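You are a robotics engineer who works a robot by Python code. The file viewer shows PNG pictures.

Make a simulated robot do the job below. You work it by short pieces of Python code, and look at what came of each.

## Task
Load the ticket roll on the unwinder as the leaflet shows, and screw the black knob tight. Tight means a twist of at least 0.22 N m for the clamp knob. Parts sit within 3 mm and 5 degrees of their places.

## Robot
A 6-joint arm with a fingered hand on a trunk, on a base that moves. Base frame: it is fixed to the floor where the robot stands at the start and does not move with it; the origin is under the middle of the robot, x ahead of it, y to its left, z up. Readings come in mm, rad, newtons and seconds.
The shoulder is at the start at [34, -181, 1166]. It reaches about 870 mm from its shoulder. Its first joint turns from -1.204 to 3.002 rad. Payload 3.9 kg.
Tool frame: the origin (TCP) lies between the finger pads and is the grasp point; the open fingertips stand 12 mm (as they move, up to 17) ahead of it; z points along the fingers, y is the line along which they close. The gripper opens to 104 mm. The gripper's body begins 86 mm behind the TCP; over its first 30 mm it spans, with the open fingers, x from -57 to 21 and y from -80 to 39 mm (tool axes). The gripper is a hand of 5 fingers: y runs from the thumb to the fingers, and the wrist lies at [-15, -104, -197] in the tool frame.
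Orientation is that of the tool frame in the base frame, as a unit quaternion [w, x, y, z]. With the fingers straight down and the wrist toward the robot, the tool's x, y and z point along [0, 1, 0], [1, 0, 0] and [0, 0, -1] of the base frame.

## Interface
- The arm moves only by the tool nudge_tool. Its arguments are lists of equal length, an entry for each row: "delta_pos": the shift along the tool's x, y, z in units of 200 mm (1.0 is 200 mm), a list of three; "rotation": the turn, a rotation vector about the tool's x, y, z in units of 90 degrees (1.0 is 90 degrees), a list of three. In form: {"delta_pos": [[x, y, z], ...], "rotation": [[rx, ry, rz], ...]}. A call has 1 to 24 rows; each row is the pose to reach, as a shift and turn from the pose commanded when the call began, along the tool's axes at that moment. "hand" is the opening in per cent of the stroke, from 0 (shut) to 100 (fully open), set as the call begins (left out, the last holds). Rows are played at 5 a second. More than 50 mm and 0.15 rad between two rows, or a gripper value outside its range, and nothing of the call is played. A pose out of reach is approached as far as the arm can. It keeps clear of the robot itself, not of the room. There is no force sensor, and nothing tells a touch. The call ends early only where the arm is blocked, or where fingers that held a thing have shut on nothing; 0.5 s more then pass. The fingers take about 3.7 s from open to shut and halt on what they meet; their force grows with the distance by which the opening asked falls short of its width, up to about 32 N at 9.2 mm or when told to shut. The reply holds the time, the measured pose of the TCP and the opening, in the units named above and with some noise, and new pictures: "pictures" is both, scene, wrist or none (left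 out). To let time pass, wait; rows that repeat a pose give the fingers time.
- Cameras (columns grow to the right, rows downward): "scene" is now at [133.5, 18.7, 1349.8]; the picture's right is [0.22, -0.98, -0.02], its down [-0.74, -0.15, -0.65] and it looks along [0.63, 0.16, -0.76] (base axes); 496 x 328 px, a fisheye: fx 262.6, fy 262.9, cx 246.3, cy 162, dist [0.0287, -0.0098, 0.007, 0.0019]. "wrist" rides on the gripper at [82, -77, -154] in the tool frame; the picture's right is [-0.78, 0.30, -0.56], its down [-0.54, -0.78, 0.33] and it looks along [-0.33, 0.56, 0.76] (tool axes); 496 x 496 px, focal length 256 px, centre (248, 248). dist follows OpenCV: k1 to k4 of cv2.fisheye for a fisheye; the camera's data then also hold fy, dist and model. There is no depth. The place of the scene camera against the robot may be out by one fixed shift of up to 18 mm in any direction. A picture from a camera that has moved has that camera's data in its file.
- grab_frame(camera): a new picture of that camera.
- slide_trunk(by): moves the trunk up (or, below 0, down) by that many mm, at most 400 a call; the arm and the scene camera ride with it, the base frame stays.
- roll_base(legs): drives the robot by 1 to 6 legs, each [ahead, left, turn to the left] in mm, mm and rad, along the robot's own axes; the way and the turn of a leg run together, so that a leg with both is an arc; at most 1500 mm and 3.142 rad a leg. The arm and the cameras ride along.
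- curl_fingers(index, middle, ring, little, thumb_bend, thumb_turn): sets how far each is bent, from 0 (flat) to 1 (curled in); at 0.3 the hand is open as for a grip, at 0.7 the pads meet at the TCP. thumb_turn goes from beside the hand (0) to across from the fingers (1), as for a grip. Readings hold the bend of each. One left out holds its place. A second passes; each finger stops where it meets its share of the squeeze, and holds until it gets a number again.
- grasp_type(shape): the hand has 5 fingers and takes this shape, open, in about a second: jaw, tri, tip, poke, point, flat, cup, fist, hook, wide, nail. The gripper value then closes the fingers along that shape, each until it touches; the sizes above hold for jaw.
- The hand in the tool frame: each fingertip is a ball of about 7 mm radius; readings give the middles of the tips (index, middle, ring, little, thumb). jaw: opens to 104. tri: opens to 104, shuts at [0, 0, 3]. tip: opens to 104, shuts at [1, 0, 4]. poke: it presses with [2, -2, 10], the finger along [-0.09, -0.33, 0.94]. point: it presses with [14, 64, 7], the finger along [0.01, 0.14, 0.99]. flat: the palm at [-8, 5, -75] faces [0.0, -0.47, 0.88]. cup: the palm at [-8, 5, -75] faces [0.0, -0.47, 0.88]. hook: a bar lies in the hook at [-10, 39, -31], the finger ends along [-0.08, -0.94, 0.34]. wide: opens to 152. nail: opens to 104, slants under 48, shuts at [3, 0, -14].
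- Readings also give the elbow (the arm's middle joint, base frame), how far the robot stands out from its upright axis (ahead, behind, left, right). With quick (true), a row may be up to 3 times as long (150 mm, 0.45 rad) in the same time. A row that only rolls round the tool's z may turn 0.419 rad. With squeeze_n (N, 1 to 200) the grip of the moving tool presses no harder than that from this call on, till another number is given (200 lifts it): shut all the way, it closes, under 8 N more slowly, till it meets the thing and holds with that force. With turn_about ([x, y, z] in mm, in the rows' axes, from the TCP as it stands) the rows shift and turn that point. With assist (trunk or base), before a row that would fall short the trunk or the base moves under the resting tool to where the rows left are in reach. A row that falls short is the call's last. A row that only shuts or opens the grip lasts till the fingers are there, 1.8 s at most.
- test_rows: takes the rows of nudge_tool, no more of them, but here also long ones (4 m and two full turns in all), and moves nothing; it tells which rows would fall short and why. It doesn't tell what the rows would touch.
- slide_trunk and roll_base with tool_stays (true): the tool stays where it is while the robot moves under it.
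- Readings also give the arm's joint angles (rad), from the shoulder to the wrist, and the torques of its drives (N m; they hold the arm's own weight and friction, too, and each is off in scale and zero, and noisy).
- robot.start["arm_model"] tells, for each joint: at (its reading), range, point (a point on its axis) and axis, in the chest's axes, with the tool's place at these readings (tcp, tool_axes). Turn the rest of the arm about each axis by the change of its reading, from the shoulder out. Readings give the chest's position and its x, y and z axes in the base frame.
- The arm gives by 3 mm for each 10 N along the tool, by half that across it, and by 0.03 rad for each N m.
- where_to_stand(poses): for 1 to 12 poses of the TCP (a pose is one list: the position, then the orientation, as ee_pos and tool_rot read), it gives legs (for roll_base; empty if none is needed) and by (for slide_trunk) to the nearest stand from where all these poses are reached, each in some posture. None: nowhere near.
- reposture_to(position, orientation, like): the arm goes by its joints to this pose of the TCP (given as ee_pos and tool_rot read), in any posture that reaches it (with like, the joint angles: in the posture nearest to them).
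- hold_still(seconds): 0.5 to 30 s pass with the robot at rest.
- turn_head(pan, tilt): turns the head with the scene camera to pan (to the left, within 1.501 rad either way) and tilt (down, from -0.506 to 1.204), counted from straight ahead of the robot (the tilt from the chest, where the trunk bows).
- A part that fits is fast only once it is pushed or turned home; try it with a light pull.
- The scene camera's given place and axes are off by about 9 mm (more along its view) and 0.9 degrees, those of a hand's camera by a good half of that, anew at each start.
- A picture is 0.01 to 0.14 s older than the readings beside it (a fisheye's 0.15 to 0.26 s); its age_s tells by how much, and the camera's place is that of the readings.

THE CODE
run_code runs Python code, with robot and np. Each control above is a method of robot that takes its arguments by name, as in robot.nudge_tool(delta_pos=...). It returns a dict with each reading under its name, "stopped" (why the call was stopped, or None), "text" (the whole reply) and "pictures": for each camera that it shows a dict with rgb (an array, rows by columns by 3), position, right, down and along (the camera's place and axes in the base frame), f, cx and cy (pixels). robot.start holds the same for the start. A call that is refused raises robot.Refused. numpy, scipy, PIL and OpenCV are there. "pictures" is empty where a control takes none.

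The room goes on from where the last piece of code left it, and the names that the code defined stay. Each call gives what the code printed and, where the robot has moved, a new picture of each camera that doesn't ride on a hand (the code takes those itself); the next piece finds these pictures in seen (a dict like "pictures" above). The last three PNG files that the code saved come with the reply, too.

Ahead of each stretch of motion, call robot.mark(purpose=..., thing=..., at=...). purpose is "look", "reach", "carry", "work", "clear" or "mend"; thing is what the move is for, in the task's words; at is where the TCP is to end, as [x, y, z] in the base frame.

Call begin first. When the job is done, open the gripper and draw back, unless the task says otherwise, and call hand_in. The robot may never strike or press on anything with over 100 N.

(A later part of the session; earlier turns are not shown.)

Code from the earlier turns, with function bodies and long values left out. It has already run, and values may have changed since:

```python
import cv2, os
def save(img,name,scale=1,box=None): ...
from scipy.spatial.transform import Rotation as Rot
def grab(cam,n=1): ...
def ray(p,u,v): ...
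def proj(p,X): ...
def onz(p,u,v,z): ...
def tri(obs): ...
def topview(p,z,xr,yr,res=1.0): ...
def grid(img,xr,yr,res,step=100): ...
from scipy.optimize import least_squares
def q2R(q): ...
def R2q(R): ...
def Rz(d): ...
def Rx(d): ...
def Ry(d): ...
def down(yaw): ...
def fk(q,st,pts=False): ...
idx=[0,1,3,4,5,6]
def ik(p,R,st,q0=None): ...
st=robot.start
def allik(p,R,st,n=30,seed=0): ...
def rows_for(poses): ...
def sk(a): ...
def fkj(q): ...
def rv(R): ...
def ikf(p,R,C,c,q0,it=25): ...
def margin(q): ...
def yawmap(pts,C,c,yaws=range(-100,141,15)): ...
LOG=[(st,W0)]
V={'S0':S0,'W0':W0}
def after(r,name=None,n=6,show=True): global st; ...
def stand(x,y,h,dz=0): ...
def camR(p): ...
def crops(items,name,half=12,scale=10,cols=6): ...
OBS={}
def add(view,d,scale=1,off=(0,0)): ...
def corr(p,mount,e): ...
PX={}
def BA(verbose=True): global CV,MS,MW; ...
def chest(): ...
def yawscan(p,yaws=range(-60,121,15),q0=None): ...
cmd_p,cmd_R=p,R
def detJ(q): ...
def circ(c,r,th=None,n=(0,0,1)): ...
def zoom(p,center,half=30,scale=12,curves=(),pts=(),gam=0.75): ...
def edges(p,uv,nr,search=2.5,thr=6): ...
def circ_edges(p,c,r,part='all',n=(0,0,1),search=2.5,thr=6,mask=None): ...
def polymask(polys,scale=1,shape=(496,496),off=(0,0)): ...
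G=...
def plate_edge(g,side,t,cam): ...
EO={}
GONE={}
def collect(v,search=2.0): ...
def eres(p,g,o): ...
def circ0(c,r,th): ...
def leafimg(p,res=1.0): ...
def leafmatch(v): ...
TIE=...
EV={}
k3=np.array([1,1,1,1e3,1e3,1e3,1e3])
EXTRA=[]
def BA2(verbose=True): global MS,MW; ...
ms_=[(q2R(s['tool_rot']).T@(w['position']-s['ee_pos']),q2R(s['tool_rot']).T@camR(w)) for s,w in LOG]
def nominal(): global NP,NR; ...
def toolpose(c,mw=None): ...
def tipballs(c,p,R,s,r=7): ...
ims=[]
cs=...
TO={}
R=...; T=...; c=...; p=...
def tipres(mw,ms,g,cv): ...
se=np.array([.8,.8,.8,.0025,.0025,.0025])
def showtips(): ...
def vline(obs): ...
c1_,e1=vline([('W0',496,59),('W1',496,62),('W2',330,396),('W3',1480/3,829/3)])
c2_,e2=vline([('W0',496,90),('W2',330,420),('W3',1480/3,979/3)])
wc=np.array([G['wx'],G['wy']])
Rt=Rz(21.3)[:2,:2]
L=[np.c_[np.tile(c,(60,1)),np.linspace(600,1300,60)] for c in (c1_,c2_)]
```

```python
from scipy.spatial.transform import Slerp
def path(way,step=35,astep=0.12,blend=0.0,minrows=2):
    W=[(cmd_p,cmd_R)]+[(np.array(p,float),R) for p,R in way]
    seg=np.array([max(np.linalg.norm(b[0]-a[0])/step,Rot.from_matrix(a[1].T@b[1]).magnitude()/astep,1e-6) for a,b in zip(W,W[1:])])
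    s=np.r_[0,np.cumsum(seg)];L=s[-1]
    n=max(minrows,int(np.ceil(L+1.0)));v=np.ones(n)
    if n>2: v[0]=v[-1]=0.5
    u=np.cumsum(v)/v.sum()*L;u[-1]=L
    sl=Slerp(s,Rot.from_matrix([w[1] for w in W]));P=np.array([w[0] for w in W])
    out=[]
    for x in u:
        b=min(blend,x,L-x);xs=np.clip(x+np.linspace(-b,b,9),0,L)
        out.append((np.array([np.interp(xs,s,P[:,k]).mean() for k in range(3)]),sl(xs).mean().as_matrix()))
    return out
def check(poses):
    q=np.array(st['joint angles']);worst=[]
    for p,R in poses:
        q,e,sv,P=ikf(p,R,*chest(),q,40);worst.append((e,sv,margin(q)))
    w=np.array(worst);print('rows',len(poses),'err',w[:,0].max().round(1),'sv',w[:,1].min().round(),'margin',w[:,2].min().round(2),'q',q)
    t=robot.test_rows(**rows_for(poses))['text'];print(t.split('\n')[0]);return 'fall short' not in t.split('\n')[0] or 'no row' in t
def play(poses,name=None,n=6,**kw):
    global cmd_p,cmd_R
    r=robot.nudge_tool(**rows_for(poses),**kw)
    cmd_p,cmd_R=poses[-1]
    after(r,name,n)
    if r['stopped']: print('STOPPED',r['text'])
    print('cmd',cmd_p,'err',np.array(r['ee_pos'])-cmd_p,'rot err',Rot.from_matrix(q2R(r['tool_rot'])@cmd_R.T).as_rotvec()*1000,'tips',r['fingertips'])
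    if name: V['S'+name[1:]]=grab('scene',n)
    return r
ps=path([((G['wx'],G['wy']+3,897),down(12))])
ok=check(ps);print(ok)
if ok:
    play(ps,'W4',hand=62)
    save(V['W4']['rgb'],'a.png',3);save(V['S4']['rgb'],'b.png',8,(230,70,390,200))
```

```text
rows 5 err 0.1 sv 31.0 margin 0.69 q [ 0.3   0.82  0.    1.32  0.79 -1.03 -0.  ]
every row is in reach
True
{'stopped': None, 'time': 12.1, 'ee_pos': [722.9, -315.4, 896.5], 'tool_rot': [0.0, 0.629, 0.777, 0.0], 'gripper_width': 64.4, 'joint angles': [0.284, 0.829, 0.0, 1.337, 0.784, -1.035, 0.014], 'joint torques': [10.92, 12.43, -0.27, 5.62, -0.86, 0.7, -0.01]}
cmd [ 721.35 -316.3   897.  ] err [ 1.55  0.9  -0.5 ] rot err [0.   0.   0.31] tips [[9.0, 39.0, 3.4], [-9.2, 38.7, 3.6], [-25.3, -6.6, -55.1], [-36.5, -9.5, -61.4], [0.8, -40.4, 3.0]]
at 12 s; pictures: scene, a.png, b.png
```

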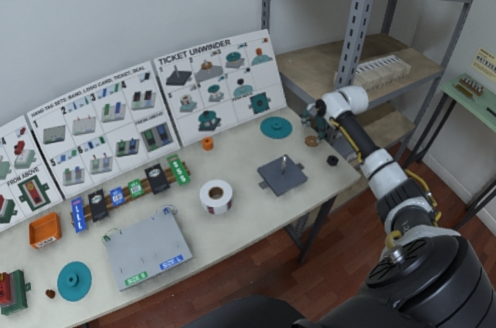

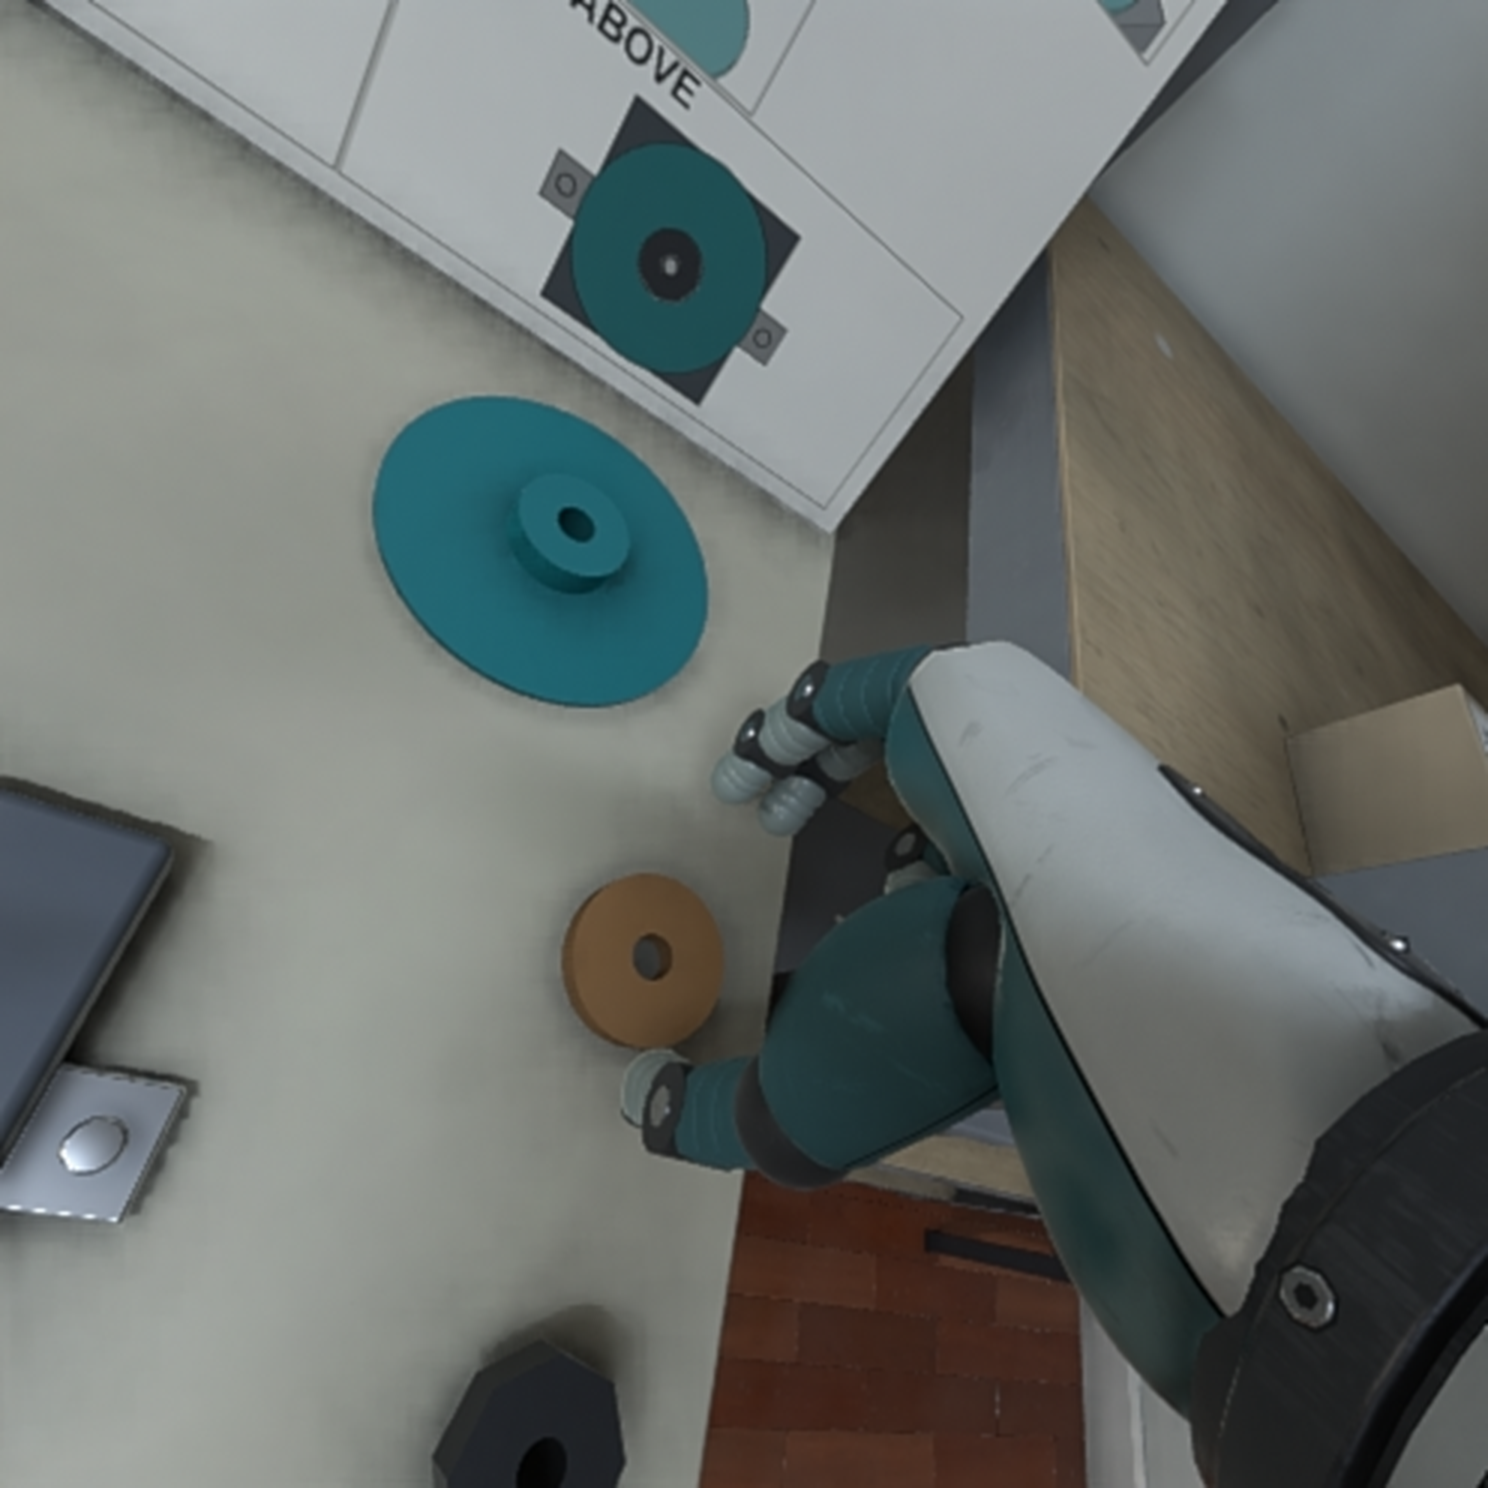

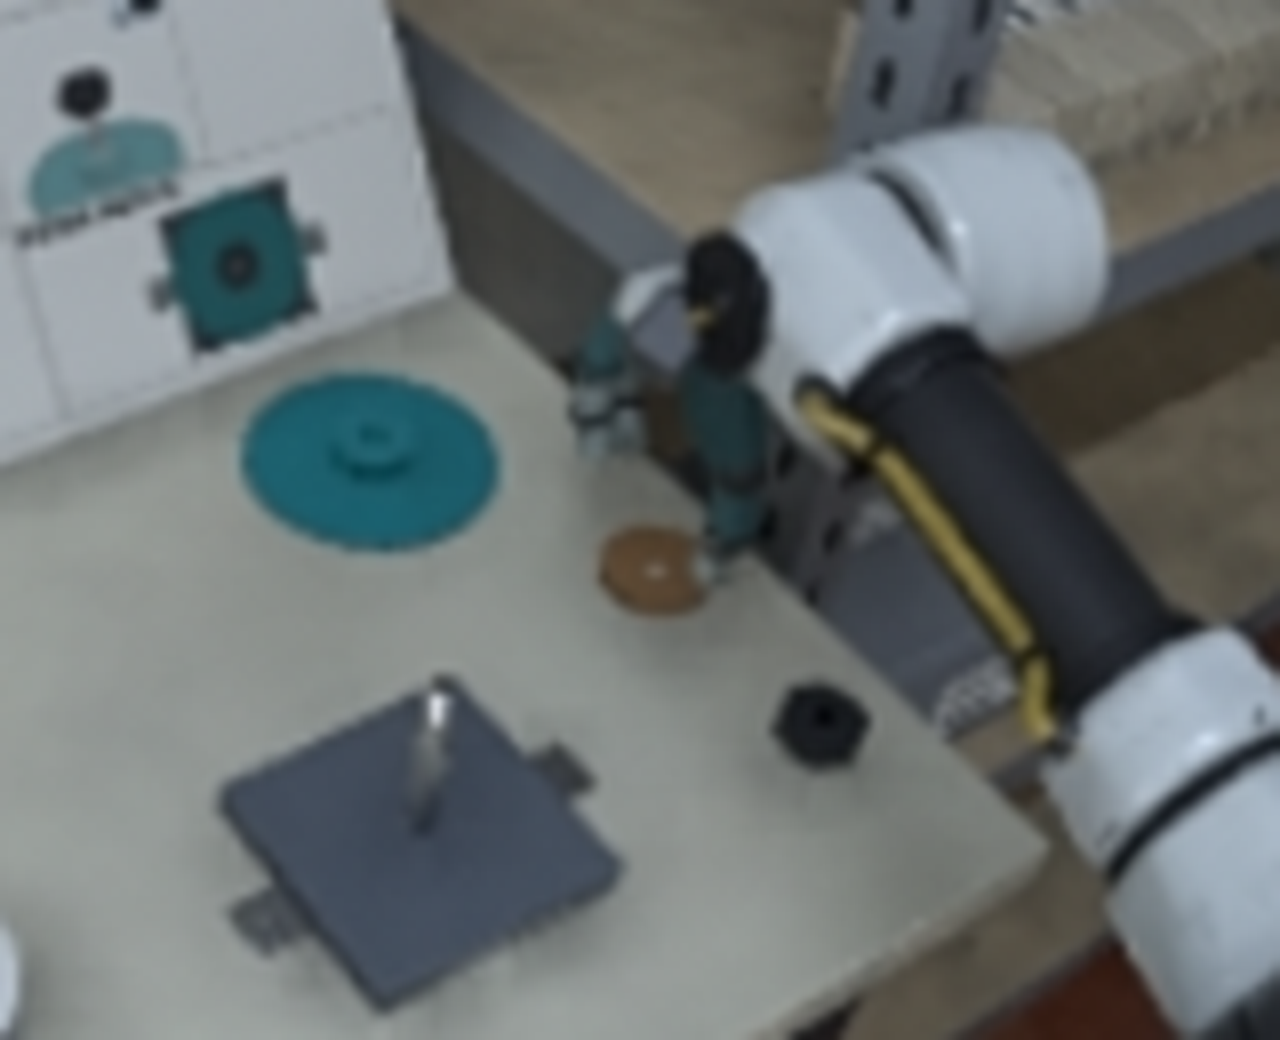

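```python
def addview(v,mask=None,gone=(),ba=False):
    if mask is not None: V[v]['mask']=mask
    GONE[v]=gone
    e=np.zeros(6)
    CV[v]=corr(V[v],MW if v[0]=='W' else MS,e)
    for search in (4,2,1.2):
        leafmatch(v);collect(v,search)
        ks=[k for (vv,k) in OBS if vv==v and k in PX and k not in TIE]
        def f(x):
            c=corr(V[v],MW if v[0]=='W' else MS,x*se)
            return np.concatenate([x,eres(c,G,EO[v])/.35]+[(proj(c,PX[k])[0]-OBS[(v,k)])/.25 for k in ks])
        r=least_squares(f,e/se,loss='cauchy' if search<3 else 'soft_l1',f_scale=1.5);e=r.x*se
        CV[v]=corr(V[v],MW if v[0]=='W' else MS,e)
    EV[v]=e;print(v,'corr',e*k3[:6],'n',len(r.fun),'leaf',len(ks),'med',np.median(np.abs(r.fun))*.35)
HM4=polymask([[(700,770),(740,700),(800,650),(930,630),(1020,630),(1200,760),(1488,1000),(1488,1488),(1190,1488),(1160,1400),(990,1110),(830,1200),(640,1170),(610,1100),(640,1040),(750,1040),(790,930),(870,880),(880,790),(780,850),(710,810)]],3)
addview('W4',HM4);addview('S4',polymask([[(560,460),(600,260),(860,100),(1280,100),(1280,1040),(1100,900),(690,610),(690,520)]],8,(328,496),(230,70)))
EXTRA[:]=[];sw=np.array([4,4,6,.007,.007,.007,.003]);nominal()
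BA2()
def intool(c,p,R):
    q=dict(c);q['position']=R.T@(c['position']-p)
    for k in('right','down','along'):q[k]=R.T@c[k]
    return q
save(V['W0']['rgb'],'a.png',12,(235,210,315,280))
save(np.hstack([cv2.resize(V['W0']['rgb'][355:425,185:255],None,fx=10,fy=10,interpolation=cv2.INTER_CUBIC),cv2.resize(V['W4']['rgb'][335:405,195:265],None,fx=10,fy=10,interpolation=cv2.INTER_CUBIC)]).clip(0,255),'b.png')
save(np.hstack([cv2.resize(V['S0']['rgb'][100:180,435:485],None,fx=14,fy=14,interpolation=cv2.INTER_CUBIC),cv2.resize(V['S1']['rgb'][110:190,422:472],None,fx=14,fy=14,interpolation=cv2.INTER_CUBIC)]).clip(0,255)**.8*255**.2,'c.png')
```

```text
W4 corr [-2.61 -3.37 -0.52  2.86  0.52  5.02] n 171 leaf 0 med 0.14767773431931916
S4 corr [ 1.36  0.09 -0.48 -0.02  0.56 -0.67] n 167 leaf 0 med 0.09210657096965418
MW [ -0.15 -11.58  -2.49  -2.14   4.02  -1.46   2.45] [3.02 3.12 4.06 2.67 2.16 3.47 1.96]
MS [ 2.27  2.18 12.36 -5.31 -7.9  11.67 -3.69]
S0 [ 0.1  -0.23 -0.41  1.42  0.03 -0.39] [(54, np.float64(0.06)), (172, np.float64(0.12))]
S1 [-0.9   0.09  1.02  0.41 -1.18  0.5 ] [(52, np.float64(0.05)), (147, np.float64(0.12))]
S2 [ 0.    0.16 -0.02 -0.33  0.39  1.34] [(38, np.float64(0.06)), (161, np.float64(0.09))]
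S3 [ 0.07 -0.2  -0.11 -0.17  0.67 -0.7 ] [(36, np.float64(0.05)), (164, np.float64(0.09))]
S4 [ 0.55 -0.07 -0.37 -0.21  0.79 -0.83] [(0, 0), (161, np.float64(0.1))]
W0 [-0.51  0.51  0.75 -0.42  0.09  0.24] [(50, np.float64(0.03)), (177, np.float64(0.09))]
W1 [ 0.56 -0.28 -0.01 -1.36  5.05 -0.33] [(58, np.float64(0.04)), (161, np.float64(0.13))]
W2 [-0.12  0.29 -1.08  0.8  -3.33 -2.3 ] [(24, np.float64(0.07)), (175, np.float64(0.11))]
W3 [ 0.89  0.51  0.59  1.97  0.1  -0.86] [(54, np.float64(0.04)), (247, np.float64(0.11))]
W4 [-0.63 -0.99 -0.26 -0.3  -0.19  3.96] [(0, 0), (165, np.float64(0.09))]
{'zt': (847.27, 4.9), 'wx': (718.53, 3.1), 'wy': (-312.2, 3.1), 'wr': (23.94, 0.1), 'wh': (7.29, 0.3), 'ax': (806.53, 3.0), 'ay': (-209.65, 3.3), 'dR': (56.35, 0.2), 'dt': (2.98, 0.3), 'hr': (18.44, 0.1), 'dH': (15.16, 0.2), 'sx': (755.47, 2.8), 'sy': (32.02, 3.0), 'sr': (18.23, 0.1), 'sh': (26.2, 0.3), 'hole': (6.25, 0.1), 'rx': (543.96, 2.5), 'ry': (20.09, 2.4), 'rR': (43.99, 0.2), 'rh': (37.93, 0.6), 'px': (597.8, 2.7), 'py': (-177.63, 2.6), 'pH': (89.08, 0.9), 'pr': (3.98, 0.2), 'bH': (10.03, 0.4), 'bs': (56.62, 0.2), 'bt': (55.61, 0.2), 'bth': (21.47, 0.2), 'bx': (339.39, 2.6), 'by': (431.0, 2.3)}
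{'knob': array([ 616.72, -345.74,  867.88]), 'tc': array([ 558.01, -429.88,  840.91]), 'tb': array([ 913.35, -276.85,  855.31])}
at 12 s; pictures: a.png, b.png, c.png
```

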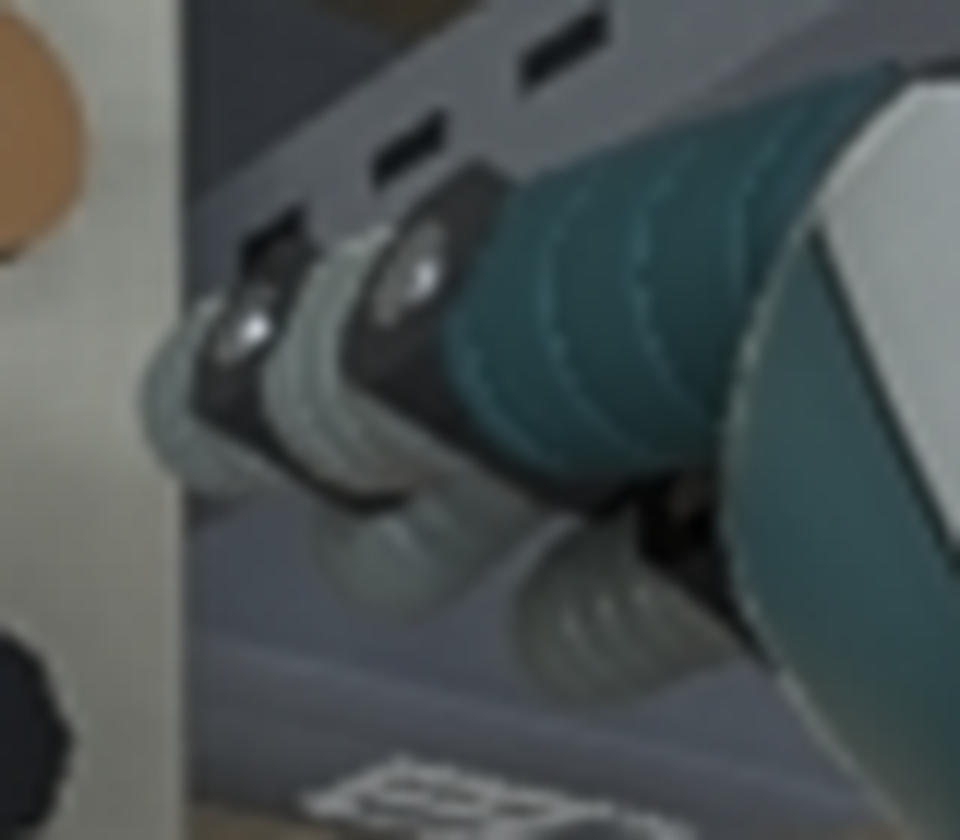

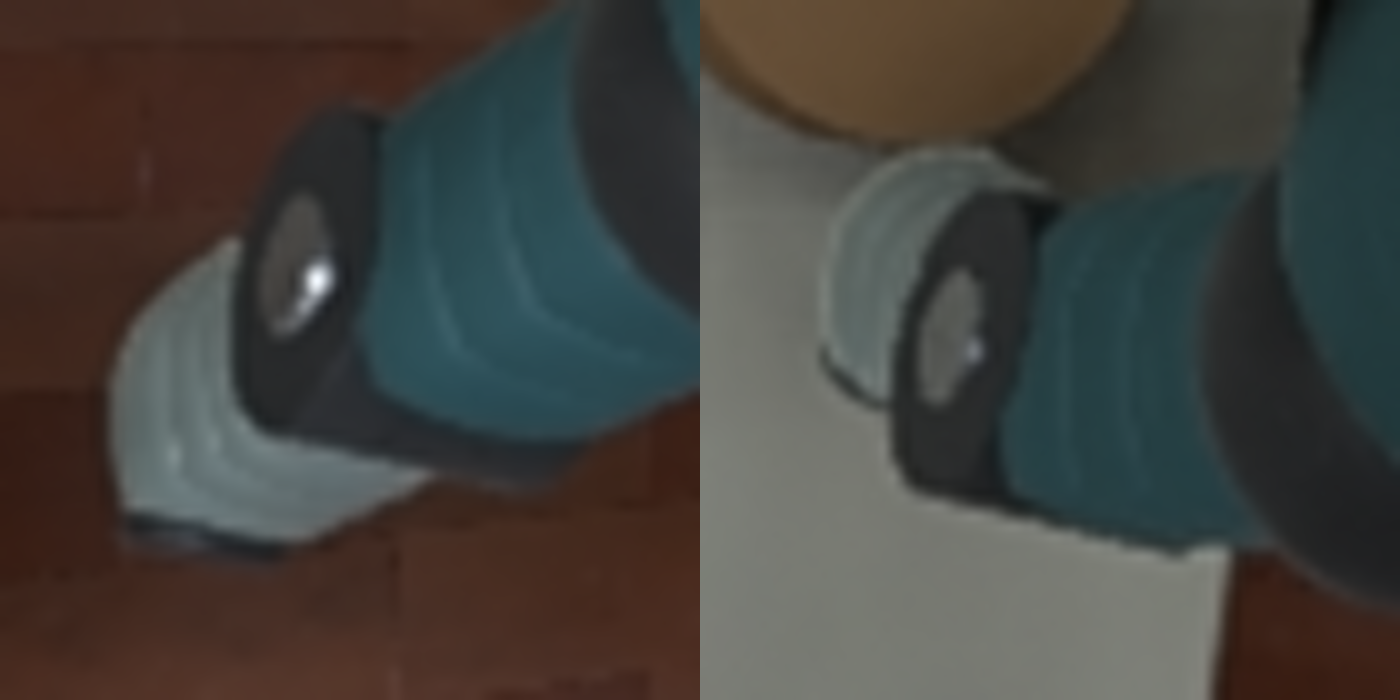

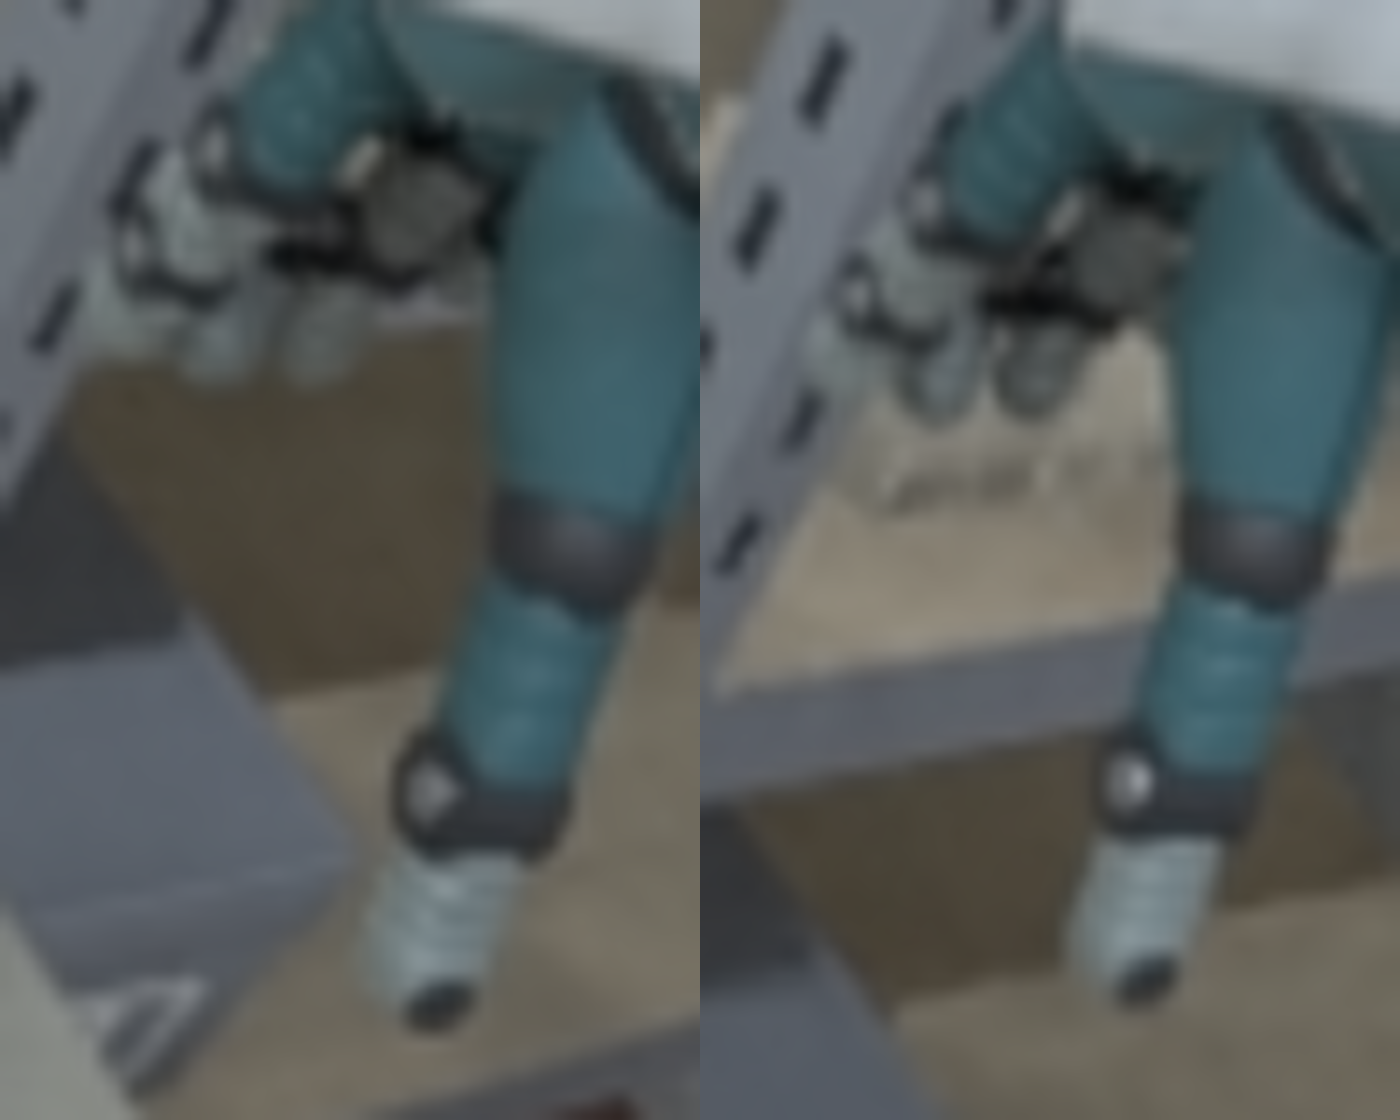

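```python
def px(a,s,off): return (a[0]/s+off[0]-.5,a[1]/s+off[1]-.5)
HP={'pip':(px((408,272),12,(235,210)),px((210,147),14,(435,100)),px((925-700,203),14,(422,110))),
'dip':(px((243,330),12,(235,210)),px((133,250),14,(435,100)),px((857-700,296),14,(422,110))),
'trivet':(px((296,264),10,(185,355)),px((430,790),14,(435,100)),px((1127-700,779),14,(422,110))),
'index':(px((225,412),12,(235,210)),px((125,322),14,(435,100)),px((845-700,362),14,(422,110))),
'middle':(px((395,537),12,(235,210)),px((218,350),14,(435,100)),px((938-700,392),14,(422,110))),
'ring':(px((595,622),12,(235,210)),px((315,350),14,(435,100)),px((1034-700,384),14,(422,110))),
'thumb':(px((225,435),10,(185,355)),px((420,965),14,(435,100)),px((1125-700,950),14,(422,110))),
'nail':(px((205,548),10,(185,355)),px((440,1005),14,(435,100)),px((1146-700,981),14,(422,110)))}
for k,(a,b,c) in HP.items():
    for i,s_ in (('0',b),('1',c)):
        p,R=toolpose(CV['W'+i]);X,e=tri([(CV['W'+i],*a),(CV['S'+i],*s_)]);print(k,R.T@(X-p),round(e[0],1),end='   ')
    print()
print(robot.start['fingertips'])
print('cam in tool',NP+NR@MW[:3],NP)
p,R=toolpose(CV['W4']);print('washer in tool',R.T@(np.array([G['wx'],G['wy'],G['zt']])-p))
```

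```text
pip [ 18.85  49.8  -26.81] 0.4   pip [ 19.35  48.49 -28.01] 0.2   
dip [16.68 57.86 -2.62] 0.1   dip [18.15 55.55 -5.57] 0.2   
trivet [ 14.98 -52.64 -12.55] 1.3   trivet [ 15.2  -52.85 -13.2 ] 1.1   
index [ 8.39 62.86 12.92] 0.2   index [10.1  61.59 10.54] 0.6   
middle [-9.87 63.8  14.71] 0.3   middle [-8.51 62.55 12.79] 0.1   
ring [-28.89  67.35  13.28] 0.2   ring [-25.17  63.42   8.17] 0.1   
thumb [  5.36 -60.47   8.29] 1.5   thumb [  5.12 -60.63   8.45] 1.3   
nail [  4.12 -66.34   8.45] 1.6   nail [  4.26 -66.56   7.68] 1.3   
[[5.9, 58.5, 3.0], [-11.3, 58.6, 3.4], [-28.8, 58.2, 0.7], [-42.3, 58.3, -18.6], [-0.6, -59.2, 1.3]]
cam in tool [  88.49  -69.86 -158.97] [  81.35  -77.43 -153.29]
washer in tool [ 3.13 -3.13 48.37]
at 12 s; pictures: none, as the robot has not moved
```

```python
def rel(d,yaw=0): return (cmd_p+cmd_R@np.array(d,float),Rz(yaw)@cmd_R)
ps=path([rel([-2,-3.6,12]),rel([-2,-3.6,29])],step=15)
play(ps,'W5')
addview('W5',HM4);addview('S5',polymask([[(560,520),(600,300),(860,140),(1280,100),(1280,1040),(1100,940),(680,660),(690,520)]],8,(328,496),(230,70)))
p,R=toolpose(CV['W5']);print(p,'washer in tool',R.T@(np.array([G['wx'],G['wy'],G['zt']])-p))
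save(V['W5']['rgb'],'a.png',6,(150,200,350,420));save(V['S5']['rgb'],'b.png',14,(280,105,350,170))
```

```text
{'stopped': None, 'time': 13.3, 'ee_pos': [718.5, -319.2, 868.2], 'tool_rot': [0.0, 0.63, 0.777, 0.0], 'gripper_width': 64.4, 'joint angles': [0.274, 0.794, 0.0, 1.276, 0.775, -0.976, -0.028], 'joint torques': [11.03, 12.66, -0.08, 5.76, -0.86, 0.74, 0.02]}
cmd [ 718.24 -319.01  868.  ] err [ 0.26 -0.19  0.2 ] rot err [ 0.    0.   -1.24] tips [[9.0, 39.0, 3.4], [-9.2, 38.7, 3.6], [-25.3, -6.6, -55.1], [-36.5, -9.5, -61.4], [0.8, -40.4, 3.0]]
W5 corr [ 0.59 -0.32 -0.26 -0.06 -1.    0.41] n 175 leaf 0 med 0.10363528945655115
S5 corr [ 0.17 -0.02 -0.28 -0.18  0.65 -0.89] n 160 leaf 0 med 0.1109704713142122
[ 718.51 -317.73  866.39] washer in tool [ 5.4   1.18 19.13]
at 13 s; pictures: scene, a.png, b.png
```

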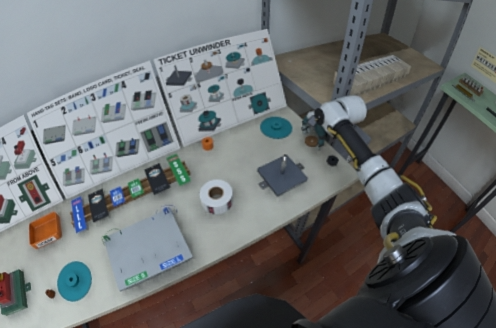

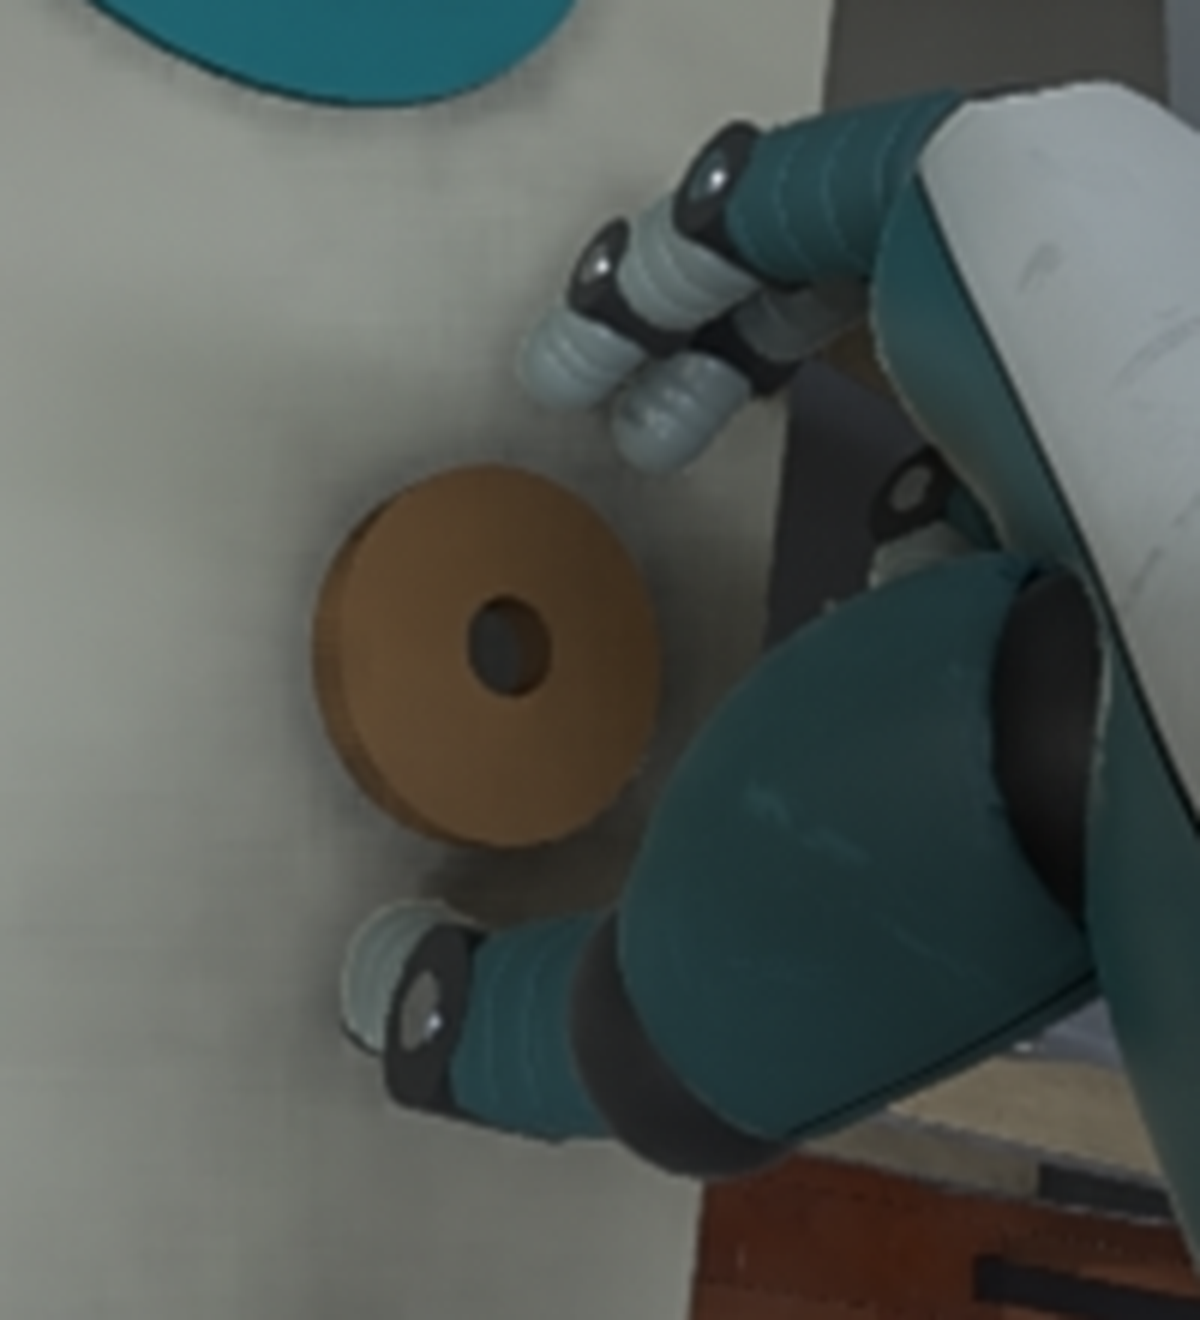

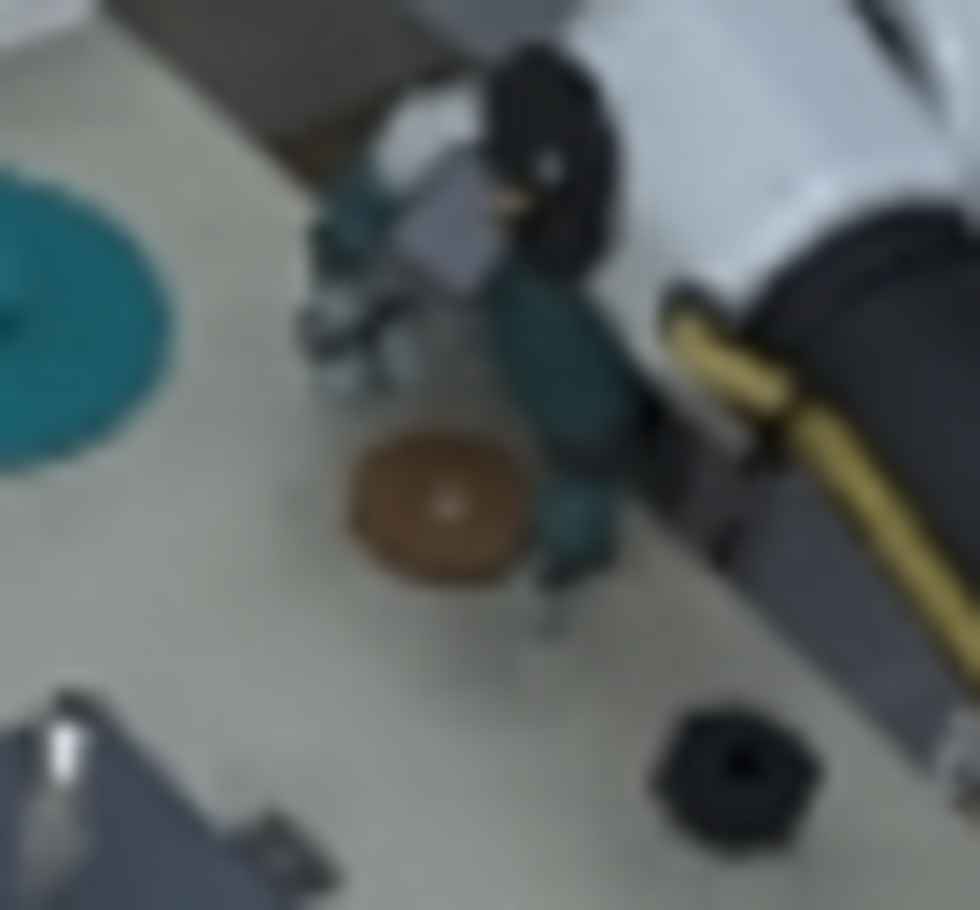

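```python
TN=np.array([.25,.5,.2,.05,.06,.03])
def force(s,ref):
    q=np.array(s['joint angles']);J=fkj(q)[2][:3]/1000;C=np.array(s['chest axes']).T
    dt=(np.array(s['joint torques'])-np.array(ref['joint torques']))[idx]
    return -C@np.linalg.lstsq(J.T/TN[:,None],dt/TN,rcond=None)[0]
ref=st
for k in range(5):
    r=play([rel([0,0,3 if k==0 else 2])])
    F=force(r,ref);print('F',F)
    if F[2]>1.5: break
W6=after(st,'W6',show=False)
addview('W6',HM4)
p,R=toolpose(CV['W6']);print(p,'washer in tool',R.T@(np.array([G['wx'],G['wy'],G['zt']])-p))
save(V['W6']['rgb'],'a.png',6,(150,200,350,420))
```

```text
{'stopped': None, 'time': 14.0, 'ee_pos': [719.9, -318.5, 864.3], 'tool_rot': [0.0, 0.63, 0.777, 0.0], 'gripper_width': 64.4, 'joint angles': [0.278, 0.789, 0.0, 1.265, 0.773, -0.97, -0.037], 'joint torques': [11.06, 11.9, -0.35, 5.34, -0.84, 0.77, 0.0]}
cmd [ 718.24 -319.01  865.  ] err [ 1.66  0.51 -0.7 ] rot err [ 0.    0.   -1.24] tips [[9.0, 39.0, 3.4], [-9.2, 38.7, 3.6], [-25.3, -6.6, -55.1], [-36.5, -9.5, -61.4], [0.8, -40.4, 3.0]]
F [-1.03  0.04  1.41]
{'stopped': None, 'time': 14.7, 'ee_pos': [718.5, -318.0, 863.3], 'tool_rot': [0.0, 0.63, 0.777, 0.0], 'gripper_width': 64.4, 'joint angles': [0.279, 0.784, 0.0, 1.262, 0.77, -0.967, -0.038], 'joint torques': [12.01, 12.19, -0.14, 5.05, -0.85, 0.82, -0.05]}
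cmd [ 718.24 -319.01  863.  ] err [0.26 1.01 0.3 ] rot err [ 0.    0.   -1.24] tips [[9.0, 39.0, 3.4], [-9.2, 38.7, 3.6], [-25.3, -6.6, -55.1], [-36.5, -9.5, -61.4], [0.8, -40.4, 3.0]]
F [-1.33  0.19  1.07]
{'stopped': None, 'time': 15.1, 'ee_pos': [718.2, -318.1, 862.9], 'tool_rot': [0.001, 0.63, 0.777, 0.001], 'gripper_width': 64.5, 'joint angles': [0.276, 0.785, 0.0, 1.262, 0.771, -0.962, -0.038], 'joint torques': [10.01, 11.7, -0.24, 4.4, -0.76, 0.51, -0.08]}
cmd [ 718.24 -319.01  861.  ] err [-0.04  0.91  1.9 ] rot err [ 0.3  -2.81 -1.24] tips [[9.0, 39.0, 3.4], [-9.1, 40.1, 4.0], [-25.3, -6.6, -55.1], [-36.5, -9.5, -61.4], [0.8, -40.4, 3.0]]
F [-1.11  0.38  3.9 ]
W6 corr [ 1.28  0.39  1.46  1.21 -0.07  0.2 ] n 168 leaf 0 med 0.10975486666639832
[ 718.6  -317.49  861.  ] washer in tool [ 5.18  1.01 13.74]
at 15 s; pictures: scene, a.png
```

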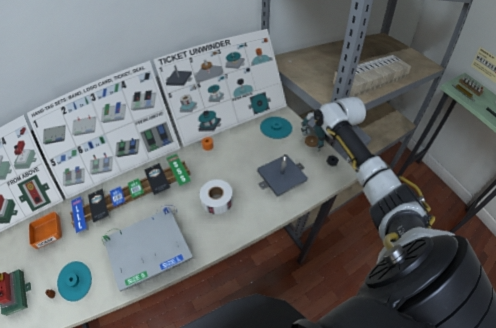

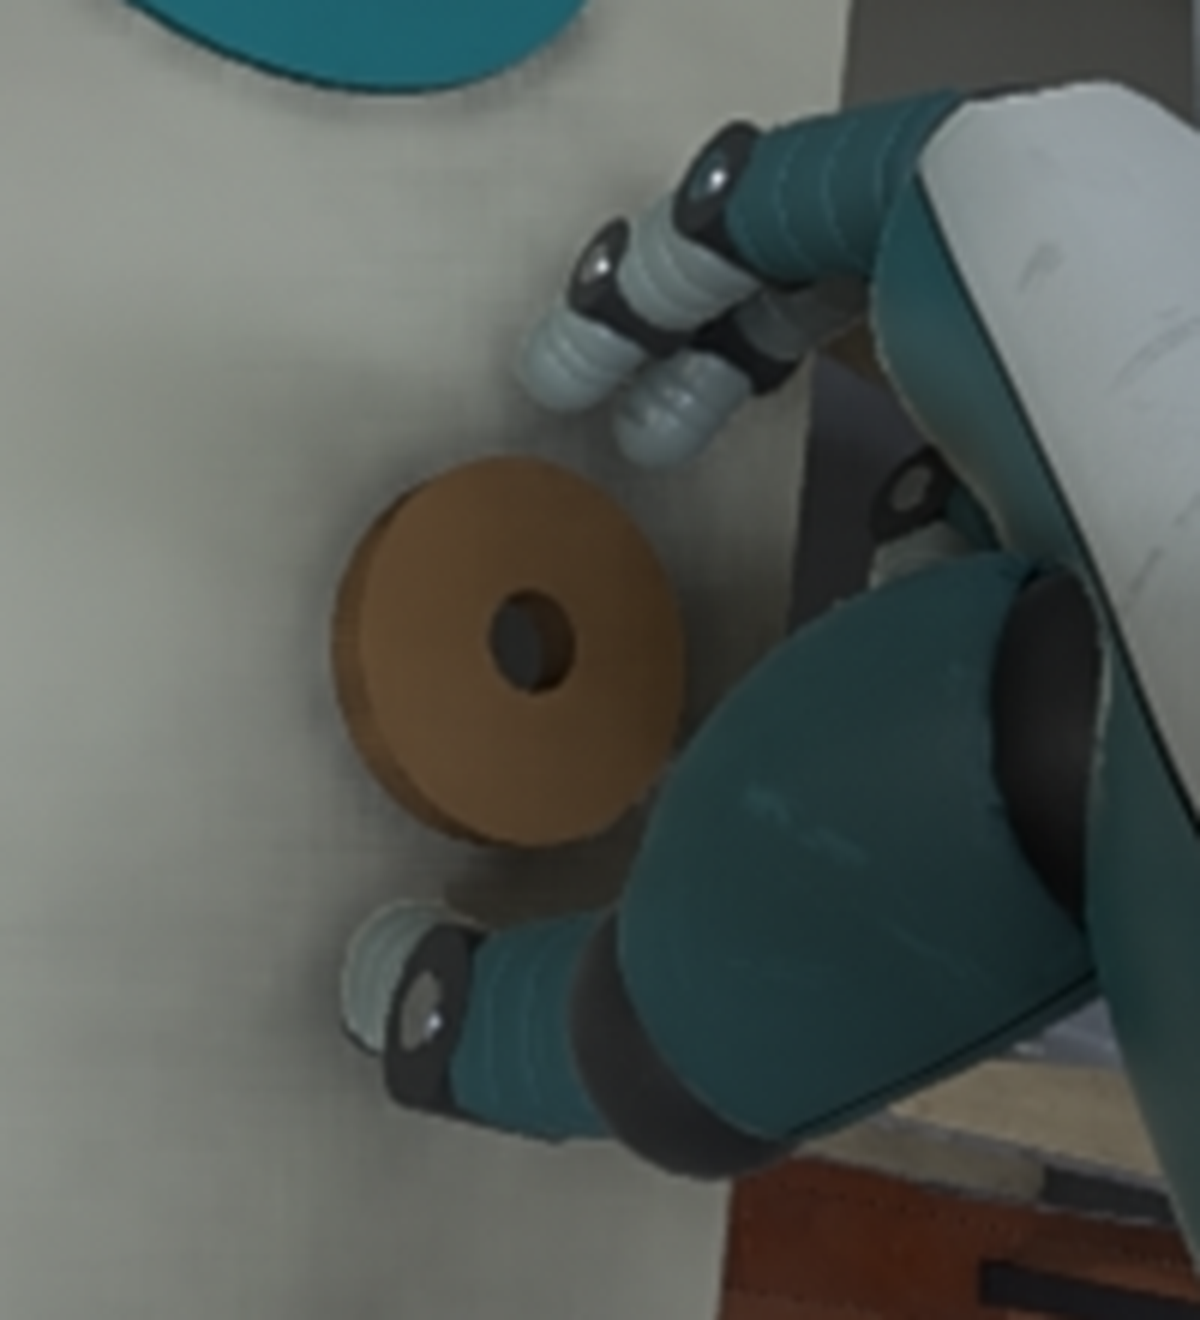

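```python
q_=rel([0,0,-1.2])
r=play([q_]*5,'W7',hand=0,squeeze_n=8)
addview('W7',HM4,gone=('washer',))
save(V['W7']['rgb'],'a.png',6,(150,200,350,420))
print(r['text'])
```

```text
{'stopped': None, 'time': 16.6, 'ee_pos': [718.4, -317.9, 863.0], 'tool_rot': [0.0, 0.63, 0.777, 0.0], 'gripper_width': 42.0, 'joint angles': [0.279, 0.784, 0.0, 1.26, 0.77, -0.967, -0.038], 'joint torques': [10.86, 12.04, -0.17, 5.38, -0.81, 0.74, -0.05]}
cmd [ 718.24 -319.01  862.2 ] err [0.16 1.11 0.8 ] rot err [ 0.    0.   -1.24] tips [[9.2, 25.7, 3.7], [-8.0, 27.4, 3.1], [-25.0, -6.8, -56.9], [-36.4, -8.1, -63.5], [-0.2, -29.6, 2.7]]
W7 corr [ 0.21  0.23 -0.4  -1.33  0.09 -0.62] n 103 leaf 0 med 0.07166376677714685
time: 16.6
ee_pos: [718.4, -317.9, 863.0]
tool_rot: [0.0, 0.63, 0.777, 0.0]
gripper_width: 42.0
shape: tri
bend: [0.55, 0.55, 0.96, 0.97, 0.53, 1.0]
fingertips: [[9.2, 25.7, 3.7], [-8.0, 27.4, 3.1], [-25.0, -6.8, -56.9], [-36.4, -8.1, -63.5], [-0.2, -29.6, 2.7]]
joint angles: [0.279, 0.784, 0.0, 1.26, 0.77, -0.967, -0.038]
joint torques: [10.86, 12.04, -0.17, 5.38, -0.81, 0.74, -0.05]
elbow: [303.0, -322.1, 1074.9]
joints allow a turn about the tool's z of: [1.92, -0.698]
trunk travel left (down, up): [-393.0, 64.0]
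robot x, y, heading: [49.9, 20.8, 0.388]
stands out: [550.0, 323.0, 287.0, 635.0]
chest position: [27.0, 5.9, 1290.6]
chest axes: [[0.9234, 0.3837, -0.0123], [-0.3837, 0.9234, 0.004], [0.0129, 0.001, 0.9999]]
head pan, tilt: [-0.55, 0.85]
at 17 s; pictures: scene, a.png
```

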